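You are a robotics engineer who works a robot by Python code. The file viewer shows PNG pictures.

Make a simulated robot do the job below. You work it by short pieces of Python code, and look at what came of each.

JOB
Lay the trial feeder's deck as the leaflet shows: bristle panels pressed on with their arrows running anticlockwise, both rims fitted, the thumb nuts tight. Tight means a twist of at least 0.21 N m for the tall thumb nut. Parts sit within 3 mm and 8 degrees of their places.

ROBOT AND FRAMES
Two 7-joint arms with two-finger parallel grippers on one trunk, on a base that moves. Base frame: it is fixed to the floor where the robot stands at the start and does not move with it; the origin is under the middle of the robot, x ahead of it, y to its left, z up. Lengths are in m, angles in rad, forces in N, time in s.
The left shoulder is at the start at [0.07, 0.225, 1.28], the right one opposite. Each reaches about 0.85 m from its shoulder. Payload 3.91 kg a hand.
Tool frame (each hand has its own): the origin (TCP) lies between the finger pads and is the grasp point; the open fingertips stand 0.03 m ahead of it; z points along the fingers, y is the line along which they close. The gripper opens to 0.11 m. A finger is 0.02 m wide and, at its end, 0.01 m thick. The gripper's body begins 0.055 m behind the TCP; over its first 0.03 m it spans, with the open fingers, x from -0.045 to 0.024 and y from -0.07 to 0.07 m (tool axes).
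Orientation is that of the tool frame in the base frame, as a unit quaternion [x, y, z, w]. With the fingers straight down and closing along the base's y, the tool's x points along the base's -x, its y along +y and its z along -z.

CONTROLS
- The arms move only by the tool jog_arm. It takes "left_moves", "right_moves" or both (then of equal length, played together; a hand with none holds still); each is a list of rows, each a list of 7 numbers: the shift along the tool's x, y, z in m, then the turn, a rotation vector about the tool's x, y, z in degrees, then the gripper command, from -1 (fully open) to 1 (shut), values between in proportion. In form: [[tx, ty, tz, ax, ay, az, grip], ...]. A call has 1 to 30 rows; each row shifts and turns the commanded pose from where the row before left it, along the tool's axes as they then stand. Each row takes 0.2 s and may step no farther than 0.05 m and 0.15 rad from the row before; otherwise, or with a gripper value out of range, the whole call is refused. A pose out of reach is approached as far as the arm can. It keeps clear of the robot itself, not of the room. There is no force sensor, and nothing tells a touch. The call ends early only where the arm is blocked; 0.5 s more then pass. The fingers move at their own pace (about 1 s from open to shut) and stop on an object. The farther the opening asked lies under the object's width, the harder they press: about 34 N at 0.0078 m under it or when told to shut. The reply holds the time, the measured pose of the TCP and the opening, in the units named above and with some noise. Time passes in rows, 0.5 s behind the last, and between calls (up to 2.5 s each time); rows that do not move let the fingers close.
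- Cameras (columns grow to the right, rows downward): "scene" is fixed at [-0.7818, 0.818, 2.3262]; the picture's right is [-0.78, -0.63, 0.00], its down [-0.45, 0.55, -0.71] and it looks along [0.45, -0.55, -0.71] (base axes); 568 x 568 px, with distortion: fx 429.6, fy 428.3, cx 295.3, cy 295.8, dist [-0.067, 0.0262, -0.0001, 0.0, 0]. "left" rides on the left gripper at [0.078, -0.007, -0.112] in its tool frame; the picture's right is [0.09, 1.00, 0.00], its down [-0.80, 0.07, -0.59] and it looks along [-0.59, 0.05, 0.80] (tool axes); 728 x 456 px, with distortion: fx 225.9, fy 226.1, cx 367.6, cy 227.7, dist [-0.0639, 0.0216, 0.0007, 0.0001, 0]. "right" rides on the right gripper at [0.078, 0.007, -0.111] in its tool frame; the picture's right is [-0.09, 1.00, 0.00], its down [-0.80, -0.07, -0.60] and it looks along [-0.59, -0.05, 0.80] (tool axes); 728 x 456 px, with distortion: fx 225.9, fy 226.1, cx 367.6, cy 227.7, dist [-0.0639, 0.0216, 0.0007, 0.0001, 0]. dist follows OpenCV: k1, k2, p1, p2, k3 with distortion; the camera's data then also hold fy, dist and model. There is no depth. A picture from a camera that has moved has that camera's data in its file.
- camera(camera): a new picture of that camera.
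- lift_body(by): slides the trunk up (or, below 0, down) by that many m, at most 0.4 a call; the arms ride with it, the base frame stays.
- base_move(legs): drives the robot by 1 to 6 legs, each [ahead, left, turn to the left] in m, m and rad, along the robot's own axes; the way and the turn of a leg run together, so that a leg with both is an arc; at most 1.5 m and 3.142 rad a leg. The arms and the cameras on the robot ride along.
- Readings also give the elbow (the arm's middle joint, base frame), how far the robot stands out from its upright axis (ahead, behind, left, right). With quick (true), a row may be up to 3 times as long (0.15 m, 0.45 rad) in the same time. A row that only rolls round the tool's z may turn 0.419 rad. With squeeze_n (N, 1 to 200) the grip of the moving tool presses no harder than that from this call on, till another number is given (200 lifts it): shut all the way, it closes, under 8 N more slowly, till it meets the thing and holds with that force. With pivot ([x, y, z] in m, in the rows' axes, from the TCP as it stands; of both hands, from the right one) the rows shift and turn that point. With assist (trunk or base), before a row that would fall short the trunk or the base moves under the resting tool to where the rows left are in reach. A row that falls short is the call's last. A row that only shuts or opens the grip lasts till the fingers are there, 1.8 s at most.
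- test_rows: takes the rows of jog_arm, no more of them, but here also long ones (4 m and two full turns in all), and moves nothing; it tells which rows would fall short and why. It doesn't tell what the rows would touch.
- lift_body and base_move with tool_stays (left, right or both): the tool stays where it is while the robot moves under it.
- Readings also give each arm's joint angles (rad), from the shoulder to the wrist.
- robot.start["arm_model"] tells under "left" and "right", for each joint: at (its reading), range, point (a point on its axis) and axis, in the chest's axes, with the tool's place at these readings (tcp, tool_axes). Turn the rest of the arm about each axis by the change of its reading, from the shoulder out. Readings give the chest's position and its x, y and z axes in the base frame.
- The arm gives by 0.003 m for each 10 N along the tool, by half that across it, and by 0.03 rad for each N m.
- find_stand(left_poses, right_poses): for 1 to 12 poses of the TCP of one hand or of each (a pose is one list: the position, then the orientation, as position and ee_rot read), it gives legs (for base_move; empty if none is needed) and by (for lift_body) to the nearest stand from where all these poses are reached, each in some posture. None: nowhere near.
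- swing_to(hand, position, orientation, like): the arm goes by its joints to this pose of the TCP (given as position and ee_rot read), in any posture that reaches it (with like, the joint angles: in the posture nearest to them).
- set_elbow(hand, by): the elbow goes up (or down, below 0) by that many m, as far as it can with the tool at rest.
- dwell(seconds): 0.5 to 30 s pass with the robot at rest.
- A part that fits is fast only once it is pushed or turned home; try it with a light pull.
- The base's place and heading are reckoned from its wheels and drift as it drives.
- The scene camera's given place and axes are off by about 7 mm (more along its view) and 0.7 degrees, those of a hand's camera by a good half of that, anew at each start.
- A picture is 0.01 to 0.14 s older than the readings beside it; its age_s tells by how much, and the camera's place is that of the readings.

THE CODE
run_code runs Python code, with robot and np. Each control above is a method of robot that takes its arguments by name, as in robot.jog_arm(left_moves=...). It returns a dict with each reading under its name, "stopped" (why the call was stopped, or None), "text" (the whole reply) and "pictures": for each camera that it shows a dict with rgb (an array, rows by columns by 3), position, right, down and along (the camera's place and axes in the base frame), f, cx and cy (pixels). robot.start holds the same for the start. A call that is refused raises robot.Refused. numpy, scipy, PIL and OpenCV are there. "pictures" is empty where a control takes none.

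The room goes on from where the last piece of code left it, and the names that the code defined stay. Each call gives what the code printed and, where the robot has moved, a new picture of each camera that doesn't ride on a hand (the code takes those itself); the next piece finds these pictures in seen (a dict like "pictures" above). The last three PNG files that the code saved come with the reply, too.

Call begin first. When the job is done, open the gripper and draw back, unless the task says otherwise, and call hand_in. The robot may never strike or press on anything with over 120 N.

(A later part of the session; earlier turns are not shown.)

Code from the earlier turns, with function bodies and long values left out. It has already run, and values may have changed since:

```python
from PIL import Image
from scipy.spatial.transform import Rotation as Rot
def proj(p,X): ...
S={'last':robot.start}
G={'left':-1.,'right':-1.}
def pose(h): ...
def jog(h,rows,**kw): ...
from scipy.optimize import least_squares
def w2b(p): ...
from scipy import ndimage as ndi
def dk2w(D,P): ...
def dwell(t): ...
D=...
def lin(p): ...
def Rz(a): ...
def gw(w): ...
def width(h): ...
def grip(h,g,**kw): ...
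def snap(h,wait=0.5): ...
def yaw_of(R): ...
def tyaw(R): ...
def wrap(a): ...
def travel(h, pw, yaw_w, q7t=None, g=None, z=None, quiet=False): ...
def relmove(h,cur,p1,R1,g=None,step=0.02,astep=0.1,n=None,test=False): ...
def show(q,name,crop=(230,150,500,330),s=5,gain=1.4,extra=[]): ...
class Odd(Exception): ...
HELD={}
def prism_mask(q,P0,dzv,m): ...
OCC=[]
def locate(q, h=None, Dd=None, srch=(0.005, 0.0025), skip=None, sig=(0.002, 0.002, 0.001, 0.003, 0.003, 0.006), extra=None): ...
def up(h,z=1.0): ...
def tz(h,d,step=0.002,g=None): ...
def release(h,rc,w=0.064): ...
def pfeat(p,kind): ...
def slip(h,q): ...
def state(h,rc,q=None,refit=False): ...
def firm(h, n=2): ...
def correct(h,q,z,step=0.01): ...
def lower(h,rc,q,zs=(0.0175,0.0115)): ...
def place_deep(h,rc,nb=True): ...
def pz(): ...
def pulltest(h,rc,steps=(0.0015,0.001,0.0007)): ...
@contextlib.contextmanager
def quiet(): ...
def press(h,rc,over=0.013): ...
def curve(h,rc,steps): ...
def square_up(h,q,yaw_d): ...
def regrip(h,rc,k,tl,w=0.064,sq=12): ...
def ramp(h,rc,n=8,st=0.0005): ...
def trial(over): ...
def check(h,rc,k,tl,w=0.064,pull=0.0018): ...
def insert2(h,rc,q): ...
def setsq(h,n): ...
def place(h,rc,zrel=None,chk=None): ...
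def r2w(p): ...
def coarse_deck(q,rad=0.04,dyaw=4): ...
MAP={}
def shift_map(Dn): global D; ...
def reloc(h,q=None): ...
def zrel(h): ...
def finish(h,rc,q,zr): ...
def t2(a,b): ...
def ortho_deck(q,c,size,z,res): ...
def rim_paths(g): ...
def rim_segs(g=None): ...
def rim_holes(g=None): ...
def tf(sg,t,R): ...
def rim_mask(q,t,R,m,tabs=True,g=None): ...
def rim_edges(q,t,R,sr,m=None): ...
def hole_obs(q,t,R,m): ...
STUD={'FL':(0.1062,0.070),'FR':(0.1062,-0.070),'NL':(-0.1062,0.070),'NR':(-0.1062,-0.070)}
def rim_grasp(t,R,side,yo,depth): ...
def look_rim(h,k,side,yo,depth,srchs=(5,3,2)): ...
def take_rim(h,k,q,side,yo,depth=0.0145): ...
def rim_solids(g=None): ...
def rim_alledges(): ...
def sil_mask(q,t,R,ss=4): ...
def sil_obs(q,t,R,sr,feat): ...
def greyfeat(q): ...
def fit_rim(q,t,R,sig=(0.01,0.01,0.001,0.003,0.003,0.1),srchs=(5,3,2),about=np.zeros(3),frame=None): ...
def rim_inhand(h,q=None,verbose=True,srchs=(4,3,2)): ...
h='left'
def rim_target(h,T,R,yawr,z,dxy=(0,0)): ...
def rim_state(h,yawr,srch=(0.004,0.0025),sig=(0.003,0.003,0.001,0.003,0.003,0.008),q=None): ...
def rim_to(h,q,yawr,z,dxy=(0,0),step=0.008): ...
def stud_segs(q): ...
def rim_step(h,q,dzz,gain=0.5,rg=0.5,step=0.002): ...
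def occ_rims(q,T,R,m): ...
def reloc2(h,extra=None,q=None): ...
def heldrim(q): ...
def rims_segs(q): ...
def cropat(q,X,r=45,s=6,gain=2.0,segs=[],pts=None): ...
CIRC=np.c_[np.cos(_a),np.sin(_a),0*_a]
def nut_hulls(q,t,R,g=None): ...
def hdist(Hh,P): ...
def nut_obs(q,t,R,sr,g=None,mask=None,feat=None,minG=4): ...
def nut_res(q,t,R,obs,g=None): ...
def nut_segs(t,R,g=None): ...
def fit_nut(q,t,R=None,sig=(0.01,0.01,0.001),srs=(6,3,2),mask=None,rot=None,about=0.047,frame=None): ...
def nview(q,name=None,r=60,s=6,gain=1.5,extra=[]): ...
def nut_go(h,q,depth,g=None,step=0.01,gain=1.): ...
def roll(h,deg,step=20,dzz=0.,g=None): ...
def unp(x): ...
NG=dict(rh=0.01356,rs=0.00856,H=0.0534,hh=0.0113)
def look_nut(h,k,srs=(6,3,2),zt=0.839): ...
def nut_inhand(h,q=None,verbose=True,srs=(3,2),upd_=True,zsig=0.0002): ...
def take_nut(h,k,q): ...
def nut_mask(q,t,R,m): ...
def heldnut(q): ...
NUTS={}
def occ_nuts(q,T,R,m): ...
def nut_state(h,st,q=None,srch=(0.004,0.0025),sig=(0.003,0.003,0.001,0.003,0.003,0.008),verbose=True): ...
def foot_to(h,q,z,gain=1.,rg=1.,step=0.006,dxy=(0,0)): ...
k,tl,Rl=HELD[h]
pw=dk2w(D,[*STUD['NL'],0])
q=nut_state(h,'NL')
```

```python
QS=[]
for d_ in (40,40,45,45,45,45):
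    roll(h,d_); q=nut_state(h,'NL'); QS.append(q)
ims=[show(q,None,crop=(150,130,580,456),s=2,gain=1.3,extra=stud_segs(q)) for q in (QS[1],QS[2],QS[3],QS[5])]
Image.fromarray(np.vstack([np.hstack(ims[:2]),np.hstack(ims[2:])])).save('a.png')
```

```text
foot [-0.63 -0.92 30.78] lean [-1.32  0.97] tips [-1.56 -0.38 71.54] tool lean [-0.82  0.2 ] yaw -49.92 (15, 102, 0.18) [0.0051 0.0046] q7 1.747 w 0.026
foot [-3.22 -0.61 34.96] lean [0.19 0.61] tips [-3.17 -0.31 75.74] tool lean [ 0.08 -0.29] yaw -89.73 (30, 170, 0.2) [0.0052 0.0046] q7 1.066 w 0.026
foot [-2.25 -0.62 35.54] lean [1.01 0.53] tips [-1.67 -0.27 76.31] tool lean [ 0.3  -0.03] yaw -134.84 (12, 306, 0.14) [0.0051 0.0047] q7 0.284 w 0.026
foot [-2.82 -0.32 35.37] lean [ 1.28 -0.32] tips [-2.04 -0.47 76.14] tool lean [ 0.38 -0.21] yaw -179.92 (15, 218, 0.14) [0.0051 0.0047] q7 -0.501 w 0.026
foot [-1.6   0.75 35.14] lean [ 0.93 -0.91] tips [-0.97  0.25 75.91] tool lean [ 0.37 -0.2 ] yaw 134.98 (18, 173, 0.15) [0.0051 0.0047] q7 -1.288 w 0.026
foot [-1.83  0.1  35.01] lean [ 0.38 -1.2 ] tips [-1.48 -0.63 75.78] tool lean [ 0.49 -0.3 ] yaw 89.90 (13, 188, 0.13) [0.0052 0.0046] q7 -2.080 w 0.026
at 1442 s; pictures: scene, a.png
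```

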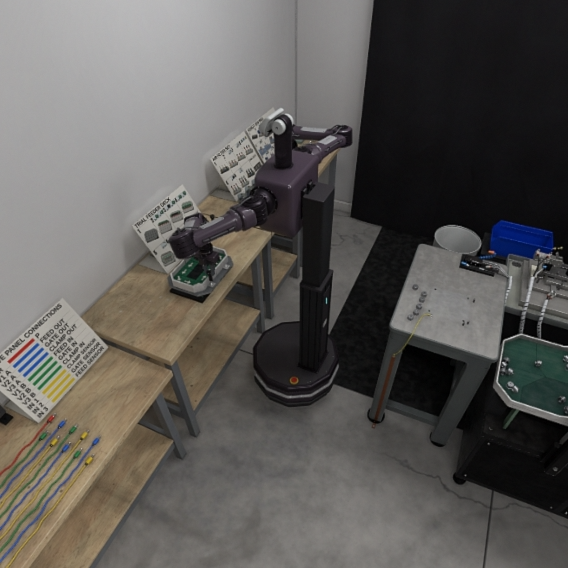

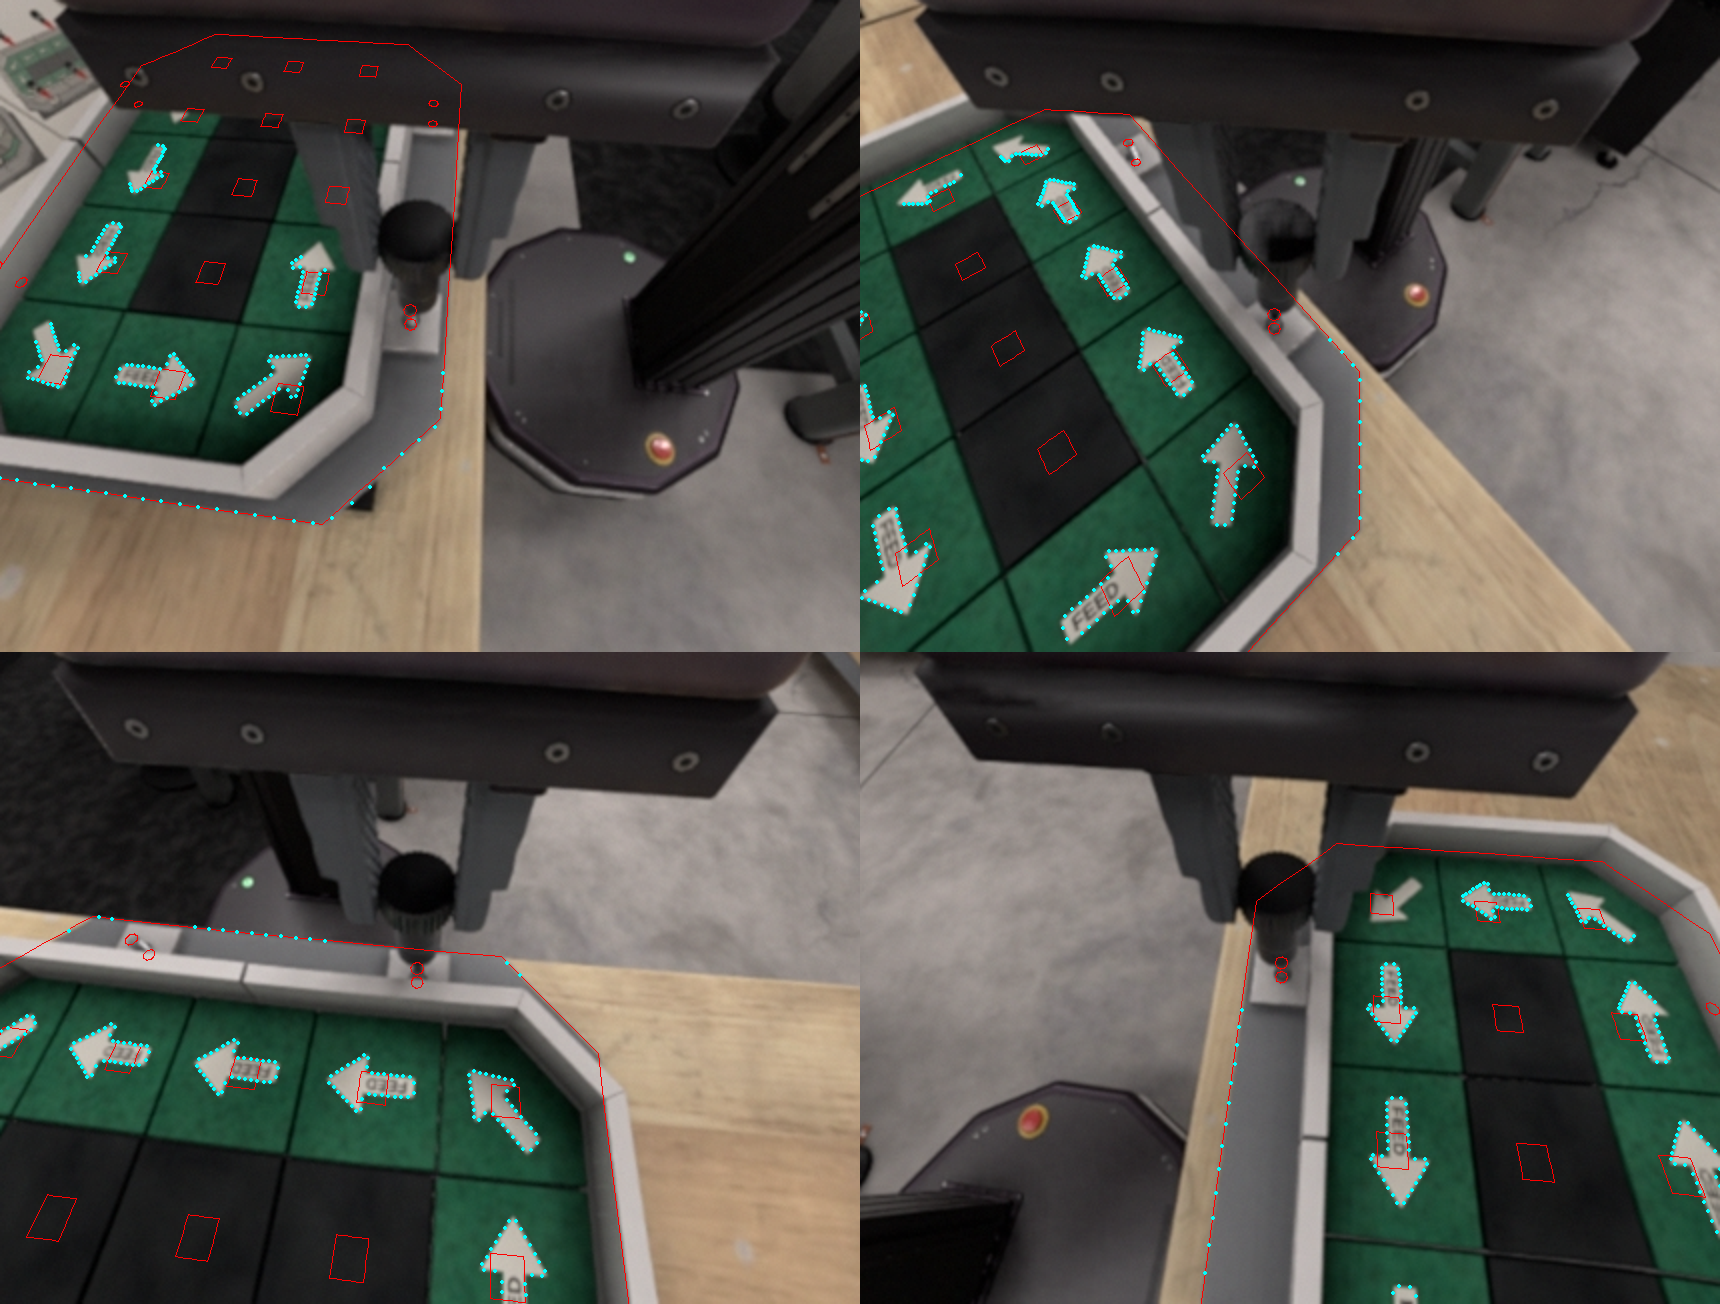

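```python
def foot_to(h,q,z,gain=1.,rg=0.7,step=0.006,dxy=(0,0)):
    T,R=q['deck']; tp,Rt=q['tool']; c=tp+Rt.apply(HELD[h][1]); ax=q['ax']
    Rc=Rot.from_rotvec(R.apply(rg*np.cross(ax,[0,0,1]))); d=R.apply([gain*(dxy[0]-q['foot'][0]),gain*(dxy[1]-q['foot'][1]),z-q['foot'][2]])
    return relmove(h,(tp,Rt),c+Rc.apply(tp-c)+d,Rc*Rt,step=step)
roll(h,-135); q=nut_state(h,'NL')
foot_to(h,q,0.026,gain=0.9); q=nut_state(h,'NL')
foot_to(h,q,0.021,gain=0.6,rg=0.4,step=0.002); q=nut_state(h,'NL')
def sview(q,st,name=None,r=45,s=7,gain=1.5,segs=True):
    T,R=q['deck']; im=cropat(q,R.apply([*STUD[st],0.03])+T,r,s,gain,stud_segs(q) if segs else [])
    if name: Image.fromarray(im).save(name)
    return im
Image.fromarray(np.hstack([sview(q,'NL'),sview(q,'NL',segs=False)])).save('a.png')
```

```text
foot [-2.89  0.43 34.77] lean [1.3  0.27] tips [-2.11  0.6  75.54] tool lean [ 0.58 -0.29] yaw -135.31 (12, 309, 0.14) [0.0051 0.0047] q7 0.244 w 0.026
foot [ 0.82 -0.12 26.44] lean [0.71 0.59] tips [ 1.18  0.26 67.22] tool lean [-0.01  0.03] yaw -134.84 (12, 300, 0.14) [0.0051 0.0047] q7 0.227 w 0.026
foot [ 0.19 -0.29 21.08] lean [0.65 0.57] tips [ 0.51  0.08 61.85] tool lean [-0.06  0.  ] yaw -134.83 (9, 297, 0.14) [0.0051 0.0046] q7 0.218 w 0.026
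at 1447 s; pictures: scene, a.png
```

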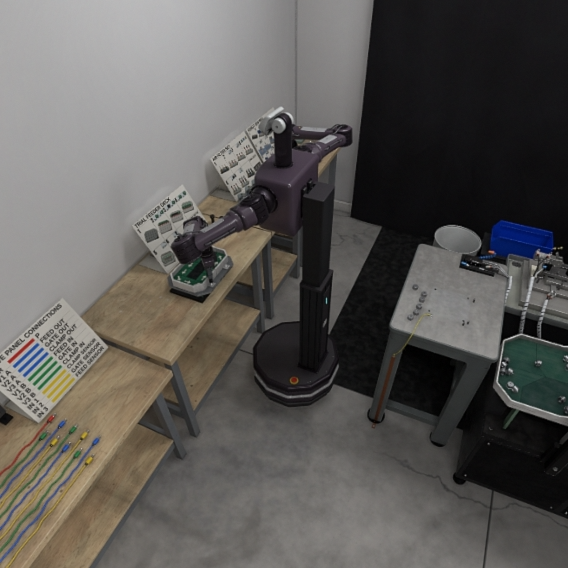

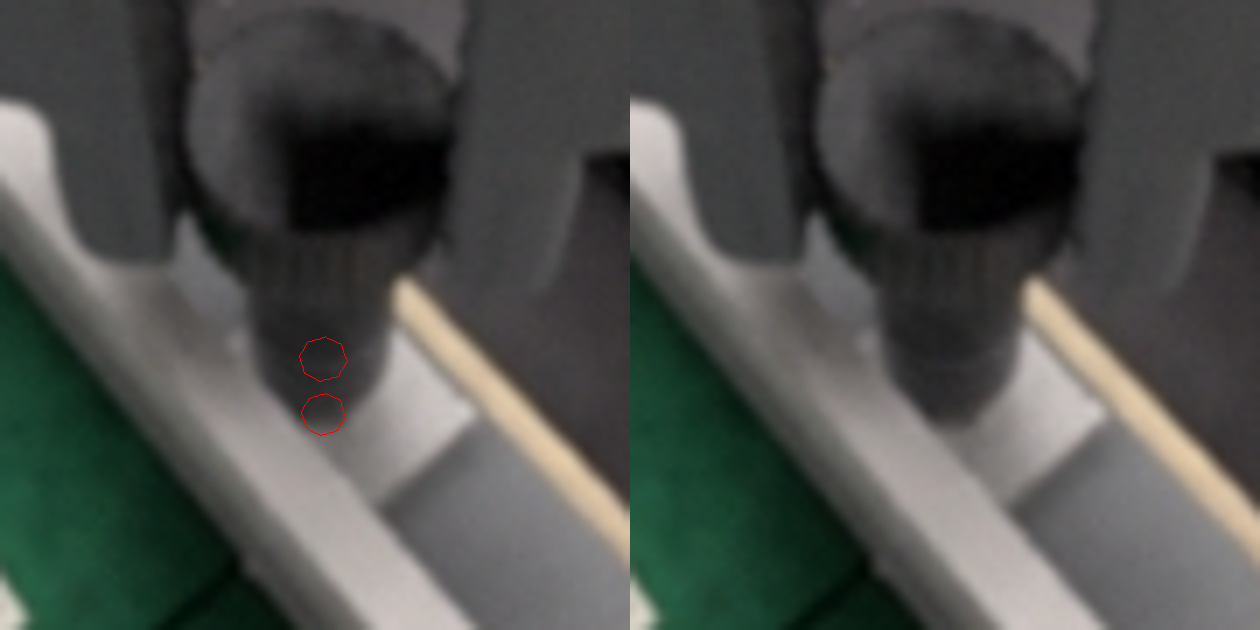

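```python
def lower_nut(h,st,q,n=9,d=0.002):
    z0=q['foot'][2]; cmd=z0
    for i in range(n):
        tz(h,d,step=0.001); cmd-=d; q=nut_state(h,st); lag=q['foot'][2]-cmd; print('   cmd %.1f lag %.1f'%(cmd*1e3,lag*1e3))
        if lag>0.002: break
    return q,lag
q,lag=lower_nut(h,'NL',q)
Image.fromarray(np.hstack([sview(q,'NL'),sview(q,'NL',segs=False)])).save('a.png')
```

```text
foot [-0.21 -0.11 18.11] lean [0.65 0.57] tips [ 0.11  0.26 58.89] tool lean [-0.06  0.01] yaw -134.83 (9, 293, 0.15) [0.0051 0.0047] q7 0.211 w 0.026
   cmd 19.1 lag -1.0
foot [-0.05 -0.18 17.18] lean [0.58 0.44] tips [ 0.21  0.1  57.95] tool lean [-0.14 -0.13] yaw -134.82 (9, 289, 0.14) [0.0051 0.0048] q7 0.215 w 0.026
   cmd 17.1 lag 0.1
foot [-0.15  0.01 14.88] lean [0.65 0.54] tips [ 0.17  0.36 55.65] tool lean [-0.07 -0.02] yaw -134.83 (9, 283, 0.15) [0.0051 0.0047] q7 0.206 w 0.026
   cmd 15.1 lag -0.2
foot [-0.16 -0.03 13.11] lean [0.59 0.37] tips [ 0.11  0.2  53.89] tool lean [-0.13 -0.2 ] yaw -134.82 (9, 285, 0.13) [0.0051 0.0049] q7 0.208 w 0.026
   cmd 13.1 lag 0.0
foot [ 0.29  0.66 10.66] lean [0.58 0.34] tips [ 0.56  0.87 51.44] tool lean [-0.13 -0.23] yaw -134.80 (9, 281, 0.16) [0.0052 0.0053] q7 0.204 w 0.026
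   cmd 11.1 lag -0.4
foot [ 0.3   0.67 10.67] lean [0.56 0.34] tips [ 0.55  0.88 51.44] tool lean [-0.16 -0.22] yaw -134.80 (9, 281, 0.15) [0.0051 0.005 ] q7 0.202 w 0.026
   cmd 9.1 lag 1.6
foot [ 0.3   0.66 10.65] lean [0.56 0.34] tips [ 0.56  0.87 51.43] tool lean [-0.16 -0.22] yaw -134.81 (9, 281, 0.15) [0.0047 0.0048] q7 0.201 w 0.026
   cmd 7.1 lag 3.6
at 1455 s; pictures: scene, a.png
```

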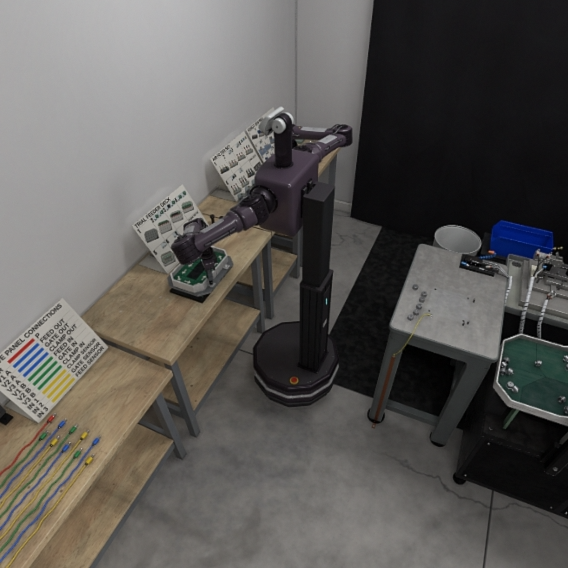

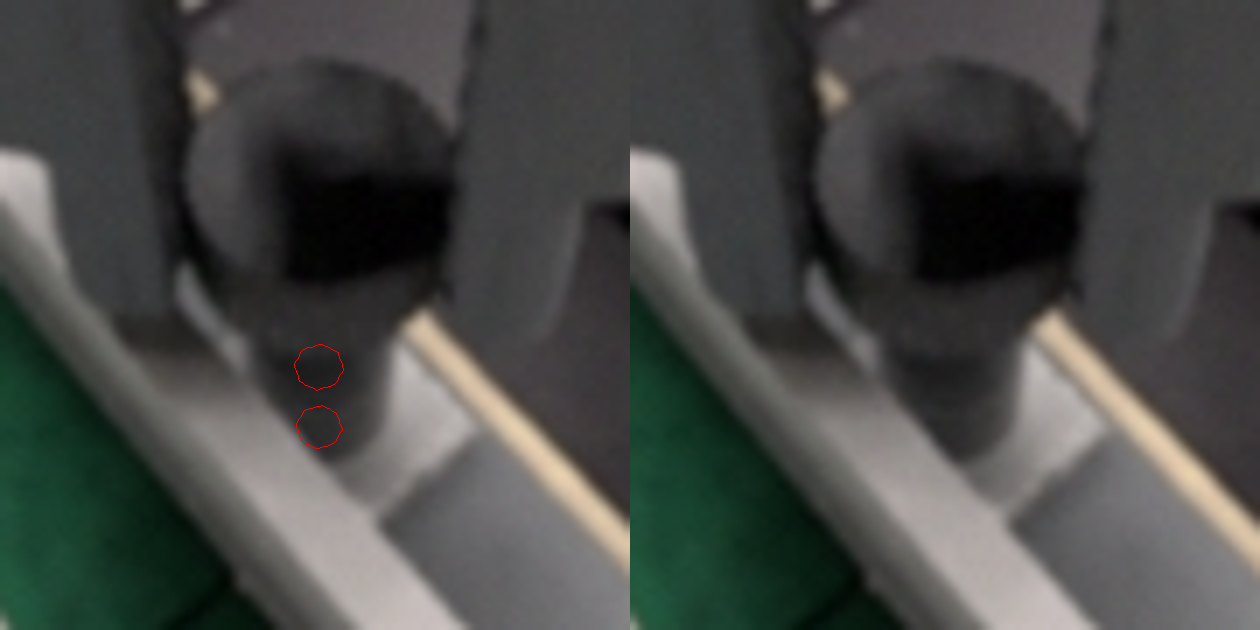

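```python
tz(h,-0.0012)
for i in range(4):
    roll(h,40,step=10); q=nut_state(h,'NL')
Image.fromarray(np.hstack([sview(q,'NL'),sview(q,'NL',segs=False)])).save('a.png')
```

```text
foot [ 0.7   0.52 10.7 ] lean [ 0.54 -0.28] tips [ 0.95  0.39 51.48] tool lean [-0.37 -0.24] yaw -175.09 (12, 201, 0.15) [0.0051 0.0047] q7 -0.503 w 0.026
foot [ 0.78  0.16 10.57] lean [ 0.58 -0.64] tips [ 1.14 -0.16 51.34] tool lean [-0.1  -0.03] yaw 145.04 (18, 170, 0.21) [0.0046 0.0046] q7 -1.190 w 0.026
foot [ 0.55 -0.14 10.77] lean [ 0.18 -0.92] tips [ 0.73 -0.65 51.54] tool lean [ 0.05 -0.02] yaw 105.03 (14, 178, 0.13) [0.0049 0.0046] q7 -1.883 w 0.026
foot [ 0.72 -0.07  9.51] lean [-0.71 -0.55] tips [ 0.34 -0.38 50.28] tool lean [-0.23  0.22] yaw 64.95 (13, 140, 0.18) [0.0048 0.0044] q7 -2.559 w 0.026
at 1462 s; pictures: scene, a.png
```

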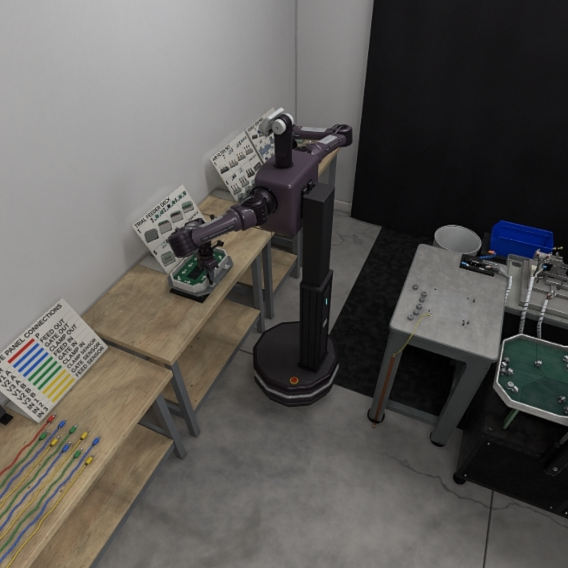

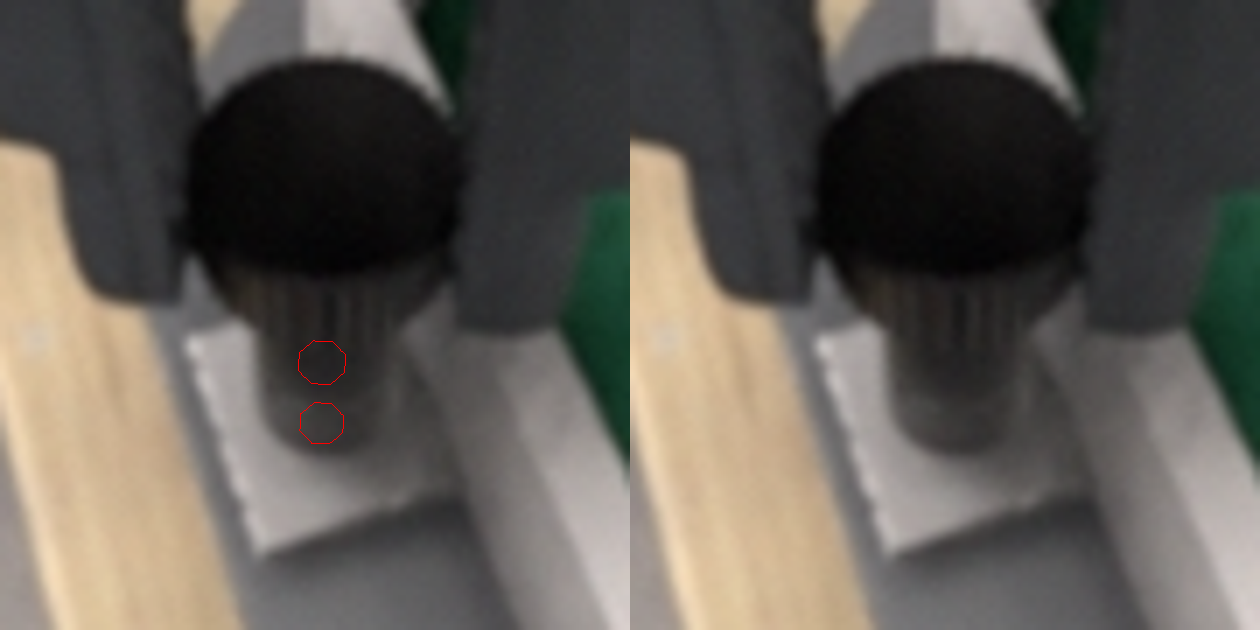

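```python
def nut_z(q,st,z0=None,srs=(4,2.5),verbose=True,lean=0.008):
    T,R=q['deck']; z0=NUTS[st] if z0 is None else z0; feat=lin(q)[...,:2].mean(2)
    mo=np.zeros((456,728),np.uint8); x=np.zeros(5); sig=np.array([0.0002,0.0002,0.003,lean,lean])
    def ps(x): return R.apply(np.r_[STUD[st],z0]+x[:3])+T,R*Rot.from_rotvec([x[3],x[4],0])
    for sr in srs:
        o=[a for a in nut_obs(q,*ps(x),sr,feat=feat,minG=3) if a[0]==0]
        s=least_squares(lambda x:np.r_[nut_res(q,*ps(x),o)/0.8,x/sig],x,loss='cauchy',x_scale=0.001); x=s.x
    q['ndbg']=(nut_segs(*ps(x)),np.array([a[1] for a in o])); t,Rn=ps(x); top=R.inv().apply(t+Rn.apply([0,0,NG['H']])-T)-np.r_[STUD[st],0]; q['top']=top
    if verbose: print('  nut foot z %.2f'%((z0+x[2])*1e3),'top',np.round(top*1e3,2),len(o),round(float(np.median(np.abs(s.fun[:len(o)]))*.8),2) if o else None)
    return z0+x[2]
tz(h,-0.0022); print(grip(h,gw(0.042))); HELD[h]=None; NUTS['NL']=0.0102
ims=[]
for d_ in (-25,-45,-45,-45,-45,-45,-45):
    roll(h,d_); q=nut_state(h,'NL'); nut_z(q,'NL'); ims.append(nview(q,r=40,s=5))
Image.fromarray(np.vstack([np.hstack(ims[:4]),np.hstack(ims[4:]+[ims[0]*0])])).save('a.png')
```

```text
0.0418
 tips [-0.51 -0.23 50.17] tool lean [-0.21 -0.14] yaw 90.14 (13, 176, 0.14) [0.0052 0.0046] q7 -2.122 w 0.0418
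  nut foot z 9.58 top [ 0.39 -0.04 62.98] 41 0.1
 tips [-0.61  0.12 49.27] tool lean [-0.18 -0.67] yaw 134.72 (18, 164, 0.27) [0.0052 0.0046] q7 -1.363 w 0.0418
  nut foot z 8.98 top [ 0.32 -0.31 62.38] 45 0.14
 tips [-0.71  0.85 50.66] tool lean [-0.04 -0.21] yaw -179.95 (12, 200, 0.17) [0.0051 0.0047] q7 -0.564 w 0.0418
  nut foot z 8.98 top [ 0.13  0.16 62.38] 40 0.11
 tips [-1.1   0.42 50.53] tool lean [0.06 0.19] yaw -135.21 (9, 279, 0.15) [0.0051 0.0047] q7 0.201 w 0.0418
  nut foot z 9.88 top [ 0.23  0.18 63.28] 39 0.13
 tips [-0.25  0.79 50.75] tool lean [-0.03  0.12] yaw -89.83 (35, 139, 0.16) [0.0051 0.0047] q7 0.993 w 0.0418
  nut foot z 9.79 top [-0.35  0.26 63.19] 43 0.19
 tips [ 1.47  0.91 45.11] tool lean [-1.35  0.5 ] yaw -44.97 (14, 63, 0.24) [0.0051 0.0046] q7 1.768 w 0.0418
  nut foot z 4.59 top [ 2.32  0.21 57.94] 37 0.17
 tips [ 0.32  0.59 50.45] tool lean [0.19 0.13] yaw -0.44 (33, 75, 0.2) [0.0051 0.0046] q7 2.552 w 0.0418
  nut foot z 10.59 top [ 0.52  0.77 63.99] 32 0.19
at 1475 s; pictures: scene, a.png
```

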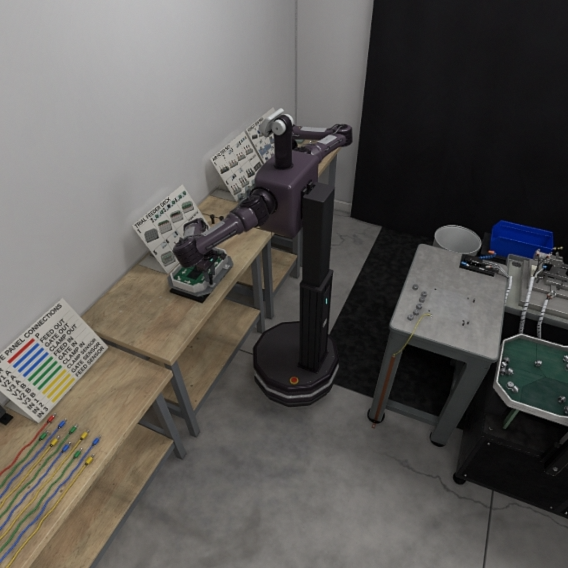

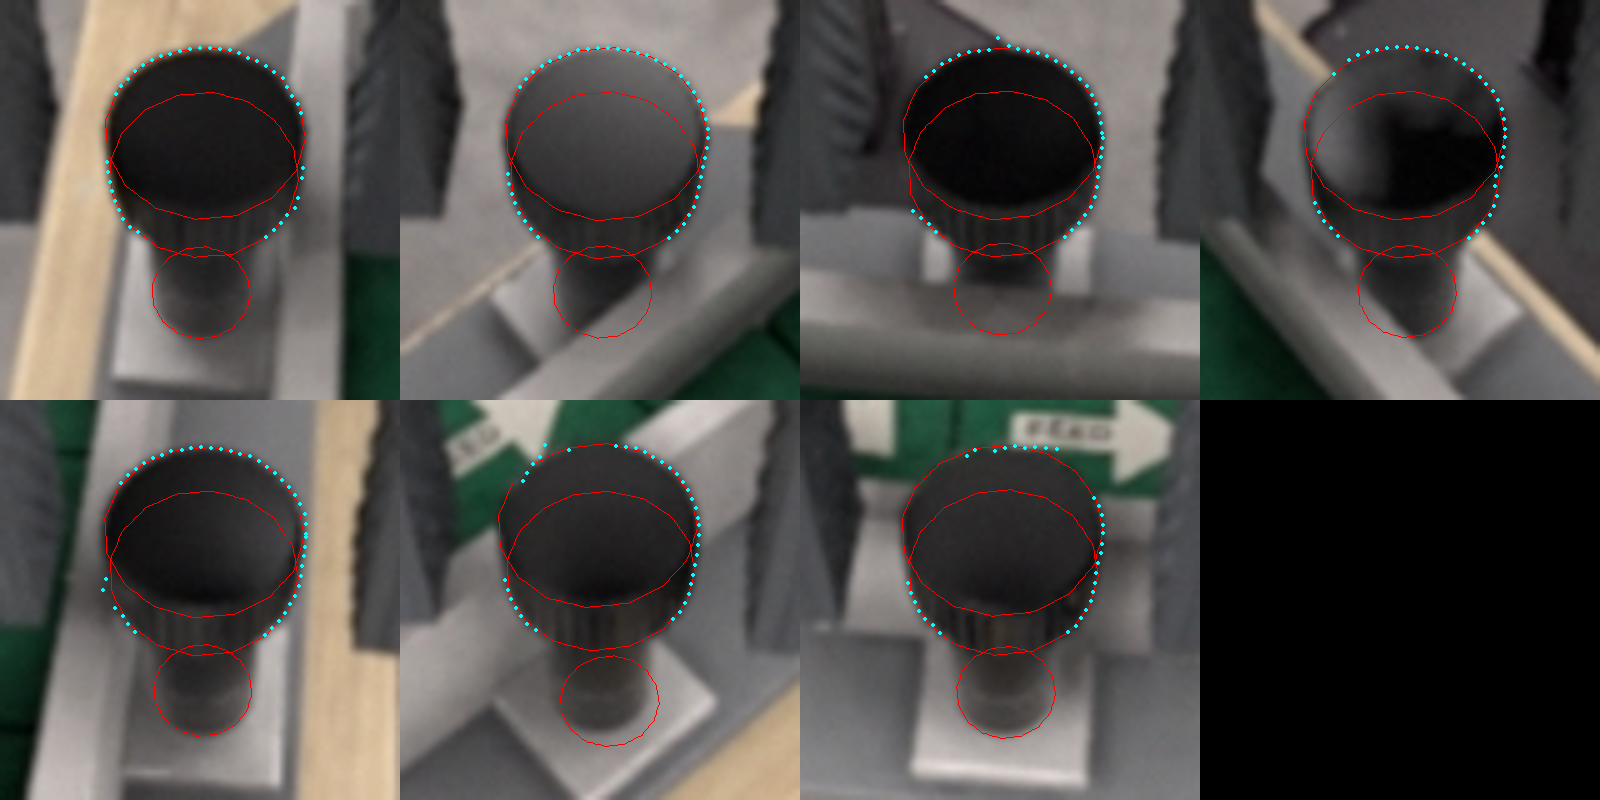

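```python
def q7(): return S['last'][h+'_joint angles'][6]
def roll_to(h,yaw,sign,step=20):
    # roll about tool z to the deck yaw given; sign +1 = clockwise seen from above
    d=(sign*(np.degrees(tyaw(pose(h)[1])-D[3])-yaw))%360
    if d>357: d-=360
    return roll(h,sign*d,step)
def meas(h,st,yaws,back=True):
    zs=[];qs=[]
    for y in yaws:
        roll_to(h,y,-1); q=nut_state(h,st); zs.append(nut_z(q,st)); qs.append(q)
    NUTS[st]=float(np.mean(zs)); return qs
print(grip(h,gw(0.033)),grip(h,1,squeeze_n=12)); tz(h,0.001)
roll(h,100,step=14); tz(h,0.0005); roll(h,100,step=14); tz(h,0.0005); roll(h,100,step=14); q=nut_state(h,'NL')
tz(h,-0.0005); print(grip(h,gw(0.042)))
qs=meas(h,'NL',(90,-135,-90)); print(NUTS)
```

```text
0.0329 0.0265
 tips [ 0.47 -0.55 48.5 ] tool lean [-0.5  -0.16] yaw 59.74 (13, 148, 0.22) [0.0052 0.0045] q7 -2.628 w 0.0264
0.0426
 tips [-0.65  0.4  49.49] tool lean [-0.21 -0.04] yaw 90.01 (13, 177, 0.15) [0.0052 0.0046] q7 -2.119 w 0.0426
  nut foot z 8.84 top [ 0.38 -0.09 62.24] 48 0.09
 tips [-0.74  1.15 48.83] tool lean [-0.15 -0.08] yaw -135.09 (9, 277, 0.16) [0.0052 0.0046] q7 0.209 w 0.0426
  nut foot z 8.91 top [ 0.27  0.19 62.31] 38 0.19
 tips [-1.4   1.16 49.56] tool lean [-0.03  0.16] yaw -90.10 (36, 139, 0.19) [0.0051 0.0047] q7 0.977 w 0.0426
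  nut foot z 8.85 top [-0.4   0.24 62.25] 41 0.22
{'NL': 0.008867939077555675}
at 1491 s; pictures: scene
```

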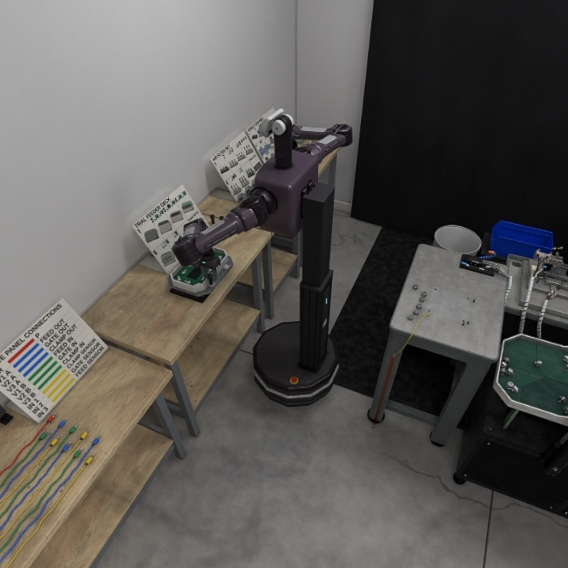

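```python
def recentre(h,st,qs,gain=0.7,depth=0.0125):
    e=np.mean([a['tipd'] for a in qs],0)-[0,0,NUTS[st]+NG['H']-depth]; ax=np.mean([a['ax'] for a in qs],0); q=qs[-1]; T,R=q['deck']; tp,Rt=q['tool']
    if np.abs(e).max()>0.006: raise Odd('recentre %s'%e)
    c=tp+Rt.apply([0,0,0.03]); Rc=Rot.from_rotvec(R.apply(0.5*np.cross(ax,[0,0,1])))
    relmove(h,(tp,Rt),c+Rc.apply(tp-c)-R.apply(e*gain),Rc*Rt)
def wind_back(h,q7t=2.62):
    d=np.degrees(q7t-q7())/1.005
    if d>2: roll(h,-d)
def stroke(h,st,deg=300,sq=12,adv=True):
    wind_back(h); grip(h,gw(0.033)); w=grip(h,1,squeeze_n=sq)
    if not 0.0245<w<0.028: raise Odd('width %.4f'%w)
    tz(h,0.0004)
    for i in range(2):
        roll(h,deg/2,step=14)
        if adv and i==0: tz(h,0.0005)
    with quiet(): q=nut_state(h,st)
    grip(h,gw(0.042),squeeze_n=200); return q
def rundown(h,st,qs,yaws,zstop=0.0055,nmax=8):
    for i in range(nmax):
        if NUTS[st]<zstop: break
        z0=NUTS[st]; recentre(h,st,qs); qe=stroke(h,st)
        with quiet(): qs=meas(h,st,yaws)
        print('foot z %.2f (-%.2f)'%(NUTS[st]*1e3,(z0-NUTS[st])*1e3),'tips',np.round(np.mean([a['tipd'] for a in qs],0)*1e3,2),'tops',[round(a['top'][2]*1e3,1) for a in qs],'t',S['last']['clock'])
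        if z0-NUTS[st]<0.0004: break
    return qs
qs=rundown(h,'NL',qs,(90,-135,-90))
nview(qs[0],'a.png')
```

```text
foot z 8.12 (-0.75) tips [ 0.05 -0.22 48.42] tops [np.float64(61.3), np.float64(61.6), np.float64(61.6)] t 1507.6
foot z 7.20 (-0.92) tips [-0.08  0.32 48.26] tops [np.float64(60.5), np.float64(60.7), np.float64(60.6)] t 1524.1
foot z 6.48 (-0.72) tips [ 0.12 -0.08 46.65] tops [np.float64(59.8), np.float64(59.9), np.float64(60.0)] t 1540.4
foot z 5.95 (-0.53) tips [-0.14 -0.06 46.77] tops [np.float64(59.3), np.float64(59.4), np.float64(59.4)] t 1557.3
foot z 6.04 (--0.10) tips [-0.13 -0.27 46.44] tops [np.float64(59.5), np.float64(59.3), np.float64(59.5)] t 1574.9
at 1575 s; pictures: scene, a.png
```

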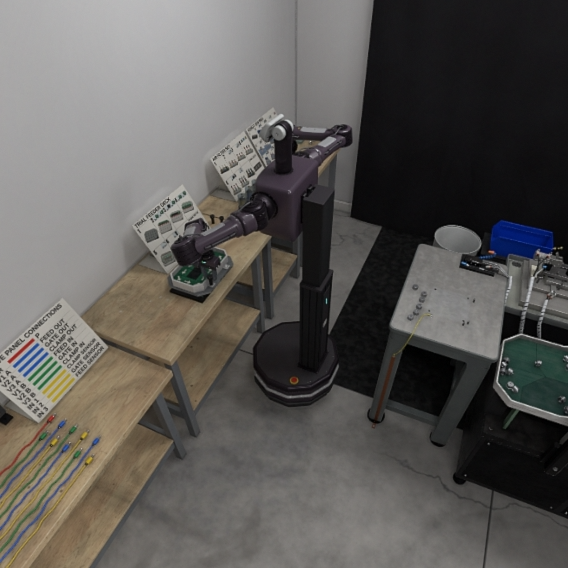

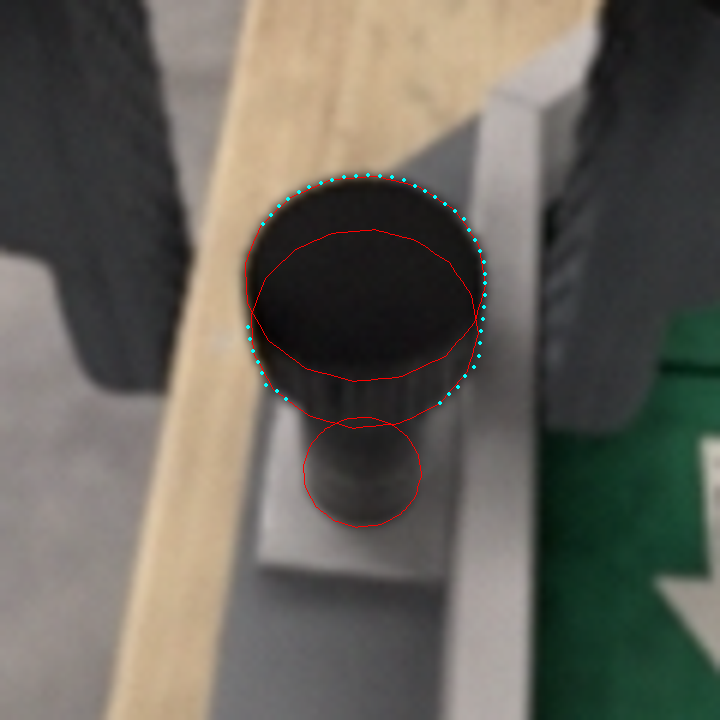

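```python
def ribs(q,st):
    # unwrapped strip of the head's side facing the camera, against the angle in the deck frame
    T,R=q['deck']; c=R.inv().apply(np.array(q['position'])-T)[:2]-np.array(STUD[st]); a0=np.arctan2(c[1],c[0])
    a=a0+np.radians(np.arange(-40,40.1,0.5)); zt=NUTS[st]+NG['H']; zz=np.linspace(zt-0.0025,zt-0.0095,8); top=q.get('top',np.zeros(3))
    P=np.stack([np.c_[STUD[st][0]+top[0]+0.0133*np.cos(a),STUD[st][1]+top[1]+0.0133*np.sin(a),0*a+z] for z in zz]).reshape(-1,3)
    uv=proj(q,R.apply(P)+T); v=ndi.map_coordinates(lin(q).mean(2),[uv[:,1],uv[:,0]],order=3).reshape(8,-1).mean(0)
    return a,v-ndi.gaussian_filter1d(v,12)
def ribphase(q,st,N):
    a,v=ribs(q,st); w=np.hanning(len(a)); c=(v*w*np.exp(-1j*N*a)).sum()/w.sum()*2; return abs(c),np.degrees(-np.angle(c))/N
def twist_log(h,st,n,step,L,tag):
    for i in range(n):
        if step: jog(h,[[0,0,0,0,0,step/2,G[h]]]*2); S['cmd']+=step
        with quiet(): q=nut_state(h,st)
        L.append((tag,S['cmd'],q['yawd'],np.degrees(wrap(tyaw(pose(h)[1])-D[3])),np.degrees(q7()),q))
def twist_print(L):
    y0=L[0][2]+L[0][1]; r0=L[0][3]+L[0][1]; j0=L[0][4]+L[0][1]
    for t,c,y,r,j,q in L: print(t,'cmd %.1f'%c,'lag cam %.2f read %.2f q7 %.2f'%(np.degrees(wrap(np.radians(y+c-y0))),np.degrees(wrap(np.radians(r+c-r0))),j+c-j0),'tips',np.round(q['tipd']*1e3,1),q['w'])
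recentre(h,'NL',qs); roll_to(h,-115,1); S['cmd']=0; L=[]
twist_log(h,'NL',6,2.,L,'open')
grip(h,gw(0.033)); grip(h,1,squeeze_n=12); twist_log(h,'NL',1,0,L,'g12'); twist_log(h,'NL',8,2.,L,'g12')
grip(h,gw(0.042),squeeze_n=200); twist_log(h,'NL',1,0,L,'open'); twist_log(h,'NL',5,2.,L,'open')
twist_print(L)
for N in (24,30,32,36,40,44,48,50,56,60): print(N,np.round(np.mean([ribphase(a[5],'NL',N)[0] for a in L]),2),end='; ')
```

```text
open cmd 2.0 lag cam 0.00 read 0.00 q7 0.00 tips [ 0.3  0.4 46.6] 0.0426
open cmd 4.0 lag cam 0.17 read 0.28 q7 0.28 tips [ 0.3  0.4 46.8] 0.0426
open cmd 6.0 lag cam 0.03 read 0.33 q7 -0.18 tips [ 0.2  0.5 45.9] 0.0426
open cmd 8.0 lag cam 0.15 read 0.29 q7 -0.19 tips [ 0.1  0.4 46.1] 0.0426
open cmd 10.0 lag cam -0.01 read 0.32 q7 -0.31 tips [ 0.5  0.2 46.8] 0.0426
open cmd 12.0 lag cam 0.15 read 0.35 q7 0.20 tips [ 0.7  0.3 46.1] 0.0426
g12 cmd 12.0 lag cam 0.15 read 0.35 q7 0.09 tips [ 0.1  0.3 46.2] 0.027
g12 cmd 14.0 lag cam 0.18 read 0.38 q7 0.03 tips [ 0.1  0.5 46.2] 0.0267
g12 cmd 16.0 lag cam 0.25 read 0.31 q7 0.08 tips [-0.   0.2 46.2] 0.0272
g12 cmd 18.0 lag cam 0.10 read 0.31 q7 0.01 tips [-0.3 -0.  46.2] 0.027
g12 cmd 20.0 lag cam 0.14 read 0.24 q7 0.12 tips [-0.6 -0.3 46.1] 0.0269
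g12 cmd 22.0 lag cam 0.11 read 0.40 q7 0.00 tips [-0.8 -0.5 46.1] 0.0269
g12 cmd 24.0 lag cam 0.06 read 0.29 q7 0.11 tips [-0.9 -0.5 46.1] 0.0267
g12 cmd 26.0 lag cam 0.06 read 0.19 q7 -0.01 tips [-0.6 -0.2 46.2] 0.0266
g12 cmd 28.0 lag cam 0.02 read 0.14 q7 0.10 tips [-0.5 -0.1 46.2] 0.0265
open cmd 28.0 lag cam 0.03 read 0.14 q7 0.10 tips [ 0.4  0.4 46.5] 0.0414
open cmd 30.0 lag cam 0.14 read 0.35 q7 0.10 tips [ 0.7  0.4 46.9] 0.0414
open cmd 32.0 lag cam 0.03 read 0.19 q7 -0.42 tips [ 0.6  1.  46.3] 0.0414
open cmd 34.0 lag cam 0.17 read 0.30 q7 -0.31 tips [ 0.3  0.6 46.4] 0.0414
open cmd 36.0 lag cam 0.06 read 0.30 q7 -0.32 tips [ 0.1  0.2 46.4] 0.0414
open cmd 38.0 lag cam 0.22 read 0.44 q7 0.08 tips [-0.2  0.3 46.4] 0.0414
24 0.47; 30 1.26; 32 1.33; 36 0.94; 40 0.63; 44 0.25; 48 0.11; 50 0.09; 56 0.08; 60 0.06;
at 1604 s; pictures: scene
```

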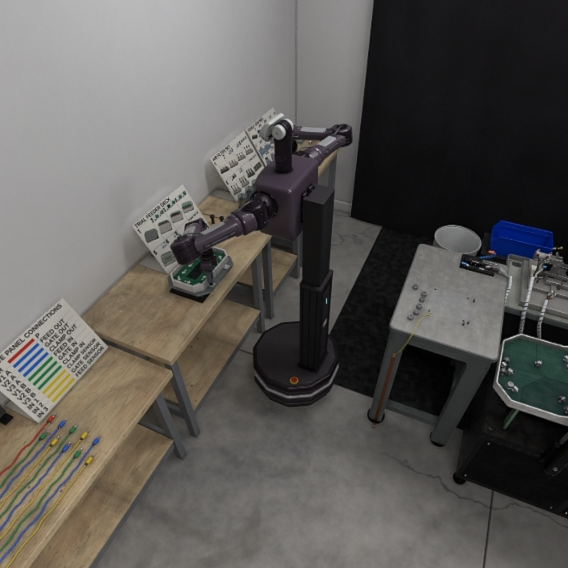

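```python
for t,c,y,r,j,q in L:
    with quiet(): nut_z(q,'NL')
    print(t,c,np.round(ribphase(q,'NL',32),2),np.round(q['top']*1e3,2))
M=np.array([ribs(a[5],'NL')[1] for a in L]); Image.fromarray(np.clip(128+M*30,0,255).astype(np.uint8)).resize((966,len(L)*24),Image.NEAREST).save('a.png')
ims=[sview(L[i][5],'NL',r=35,s=7,gain=2.5,segs=False) for i in (5,7,14)]; Image.fromarray(np.hstack(ims)).save('b.png')
```

```text
open 2.0 [ 1.9  -4.86] [ 0.03  0.4  59.4 ]
open 4.0 [ 2.1  -4.26] [ 0.1   0.36 59.44]
open 6.0 [ 1.71 -4.28] [ 0.1   0.29 59.38]
open 8.0 [ 1.8  -3.77] [ 0.09  0.31 59.35]
open 10.0 [ 1.32 -3.41] [ 0.17  0.29 59.52]
open 12.0 [ 1.5  -3.26] [ 0.15  0.25 59.39]
g12 12.0 [ 1.31 -4.1 ] [-0.09  0.06 59.16]
g12 14.0 [ 1.46 -4.53] [-0.1   0.07 59.3 ]
g12 16.0 [ 1.01 -4.09] [ 0.1  -0.06 59.11]
g12 18.0 [ 1.25 -4.71] [ 0.03 -0.01 59.1 ]
g12 20.0 [ 0.68 -3.32] [ 0.1  -0.07 59.11]
g12 22.0 [ 0.55 -4.31] [ 0.06 -0.04 58.98]
g12 24.0 [ 0.67 -4.29] [ 0.03  0.   58.78]
g12 26.0 [ 0.68 -3.39] [ 0.02  0.01 58.68]
g12 28.0 [ 0.53 -1.89] [ 0.09 -0.07 58.57]
open 28.0 [ 1.26 -0.45] [ 0.21  0.05 58.89]
open 30.0 [ 1.43 -0.01] [ 0.19  0.03 58.76]
open 32.0 [1.45 0.67] [ 0.17 -0.03 58.73]
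open 34.0 [1.87 1.12] [ 0.08 -0.2  58.6 ]
open 36.0 [1.83 0.75] [ 0.1  -0.06 58.51]
open 38.0 [1.85 1.04] [ 0.13 -0.03 58.75]
at 1604 s; pictures: a.png, b.png
```

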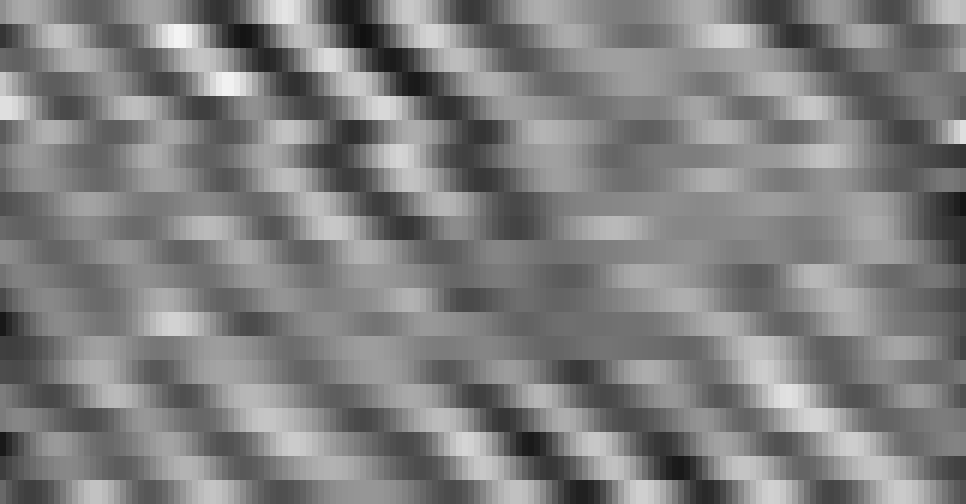

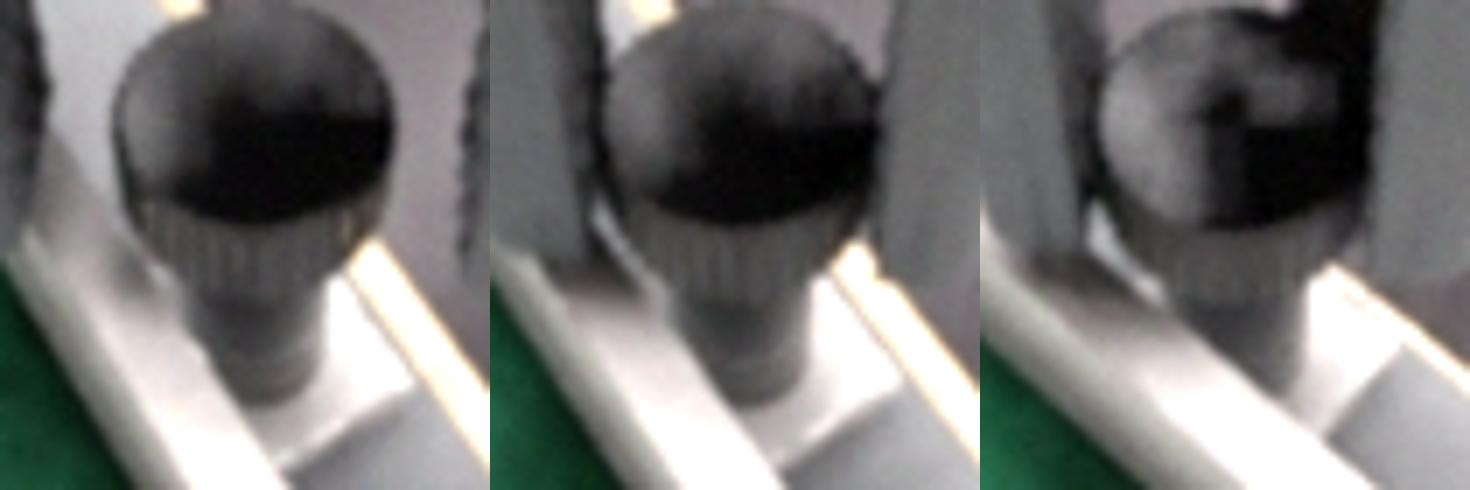

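```python
def twist_print(L,st,i0=0):
    y0=L[0][2]+L[0][1]; r0=L[0][3]+L[0][1]; j0=L[0][4]+L[0][1]
    for t,c,y,r,j,q in L[i0:]:
        q['top']=np.zeros(3); a,p=ribphase(q,st,36)
        print(t,'cmd %.1f'%c,'lag cam %.2f read %.2f q7 %.2f'%(np.degrees(wrap(np.radians(y+c-y0))),np.degrees(wrap(np.radians(r+c-r0))),j+c-j0),'tips',np.round(q['tipd']*1e3,1),q['w'],'rib %.1f (%.1f)'%(p,a))
grip(h,gw(0.033)); grip(h,1,squeeze_n=22); twist_log(h,'NL',1,0,L,'g22'); twist_log(h,'NL',9,2.,L,'g22')
grip(h,gw(0.042),squeeze_n=200); twist_log(h,'NL',1,0,L,'open'); twist_log(h,'NL',2,2.,L,'open')
twist_print(L,'NL')
M=np.array([ribs(a[5],'NL')[1] for a in L]); Image.fromarray(np.clip(128+M*30,0,255).astype(np.uint8)).resize((966,len(L)*24),Image.NEAREST).save('a.png')
```

```text
open cmd 2.0 lag cam 0.00 read 0.00 q7 0.00 tips [ 0.3  0.4 46.6] 0.0426 rib 2.7 (1.3)
open cmd 4.0 lag cam 0.17 read 0.28 q7 0.28 tips [ 0.3  0.4 46.8] 0.0426 rib 2.7 (1.4)
open cmd 6.0 lag cam 0.03 read 0.33 q7 -0.18 tips [ 0.2  0.5 45.9] 0.0426 rib 2.4 (1.4)
open cmd 8.0 lag cam 0.15 read 0.29 q7 -0.19 tips [ 0.1  0.4 46.1] 0.0426 rib 2.8 (1.3)
open cmd 10.0 lag cam -0.01 read 0.32 q7 -0.31 tips [ 0.5  0.2 46.8] 0.0426 rib 2.4 (1.0)
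open cmd 12.0 lag cam 0.15 read 0.35 q7 0.20 tips [ 0.7  0.3 46.1] 0.0426 rib 2.5 (1.0)
g12 cmd 12.0 lag cam 0.15 read 0.35 q7 0.09 tips [ 0.1  0.3 46.2] 0.027 rib 2.4 (1.0)
g12 cmd 14.0 lag cam 0.18 read 0.38 q7 0.03 tips [ 0.1  0.5 46.2] 0.0267 rib 2.0 (1.0)
g12 cmd 16.0 lag cam 0.25 read 0.31 q7 0.08 tips [-0.   0.2 46.2] 0.0272 rib 1.2 (0.8)
g12 cmd 18.0 lag cam 0.10 read 0.31 q7 0.01 tips [-0.3 -0.  46.2] 0.027 rib 0.9 (1.0)
g12 cmd 20.0 lag cam 0.14 read 0.24 q7 0.12 tips [-0.6 -0.3 46.1] 0.0269 rib 1.0 (0.6)
g12 cmd 22.0 lag cam 0.11 read 0.40 q7 0.00 tips [-0.8 -0.5 46.1] 0.0269 rib 0.5 (0.4)
g12 cmd 24.0 lag cam 0.06 read 0.29 q7 0.11 tips [-0.9 -0.5 46.1] 0.0267 rib 0.7 (0.5)
g12 cmd 26.0 lag cam 0.06 read 0.19 q7 -0.01 tips [-0.6 -0.2 46.2] 0.0266 rib 1.3 (0.3)
g12 cmd 28.0 lag cam 0.02 read 0.14 q7 0.10 tips [-0.5 -0.1 46.2] 0.0265 rib 2.8 (0.3)
open cmd 28.0 lag cam 0.03 read 0.14 q7 0.10 tips [ 0.4  0.4 46.5] 0.0414 rib 4.5 (0.8)
open cmd 30.0 lag cam 0.14 read 0.35 q7 0.10 tips [ 0.7  0.4 46.9] 0.0414 rib 4.7 (1.0)
open cmd 32.0 lag cam 0.03 read 0.19 q7 -0.42 tips [ 0.6  1.  46.3] 0.0414 rib 4.9 (1.0)
open cmd 34.0 lag cam 0.17 read 0.30 q7 -0.31 tips [ 0.3  0.6 46.4] 0.0414 rib -4.9 (1.3)
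open cmd 36.0 lag cam 0.06 read 0.30 q7 -0.32 tips [ 0.1  0.2 46.4] 0.0414 rib -4.9 (1.2)
open cmd 38.0 lag cam 0.22 read 0.44 q7 0.08 tips [-0.2  0.3 46.4] 0.0414 rib -4.6 (1.2)
g22 cmd 38.0 lag cam -0.26 read -0.07 q7 -0.10 tips [ 0.4  0.6 47. ] 0.0266 rib -4.9 (0.9)
g22 cmd 40.0 lag cam 0.18 read 0.34 q7 0.30 tips [ 0.4  0.6 47. ] 0.0266 rib 3.7 (1.2)
g22 cmd 42.0 lag cam 0.05 read 0.27 q7 0.18 tips [ 0.4  0.5 46.9] 0.0266 rib 1.3 (1.1)
g22 cmd 44.0 lag cam 0.29 read 0.31 q7 0.40 tips [ 0.4  0.5 47. ] 0.0267 rib -0.4 (1.0)
g22 cmd 46.0 lag cam 0.05 read 0.25 q7 0.23 tips [ 0.5  0.5 47.1] 0.0267 rib -2.6 (1.3)
g22 cmd 48.0 lag cam 0.35 read 0.47 q7 0.39 tips [ 0.5  0.5 46.9] 0.0267 rib -4.4 (1.0)
g22 cmd 50.0 lag cam 0.29 read 0.55 q7 0.50 tips [ 0.5  0.4 46.8] 0.0267 rib 3.1 (1.3)
g22 cmd 52.0 lag cam 0.08 read 0.27 q7 0.21 tips [ 0.5  0.4 47. ] 0.0267 rib 1.1 (1.1)
g22 cmd 54.0 lag cam 0.09 read 0.38 q7 0.72 tips [ 0.5  0.4 47. ] 0.0267 rib -1.1 (1.0)
g22 cmd 56.0 lag cam 0.01 read 0.27 q7 0.60 tips [ 0.5  0.4 47.1] 0.0267 rib -3.3 (0.5)
open cmd 56.0 lag cam -0.00 read 0.27 q7 0.37 tips [ 1.1  0.2 45.9] 0.0424 rib -2.0 (1.2)
open cmd 58.0 lag cam 0.12 read 0.38 q7 0.31 tips [ 1.3  0.3 46.4] 0.0424 rib -3.2 (0.2)
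open cmd 60.0 lag cam -0.00 read 0.15 q7 0.42 tips [ 0.4 -0.  46.6] 0.0424 rib -2.3 (0.3)
at 1620 s; pictures: scene, a.png
```

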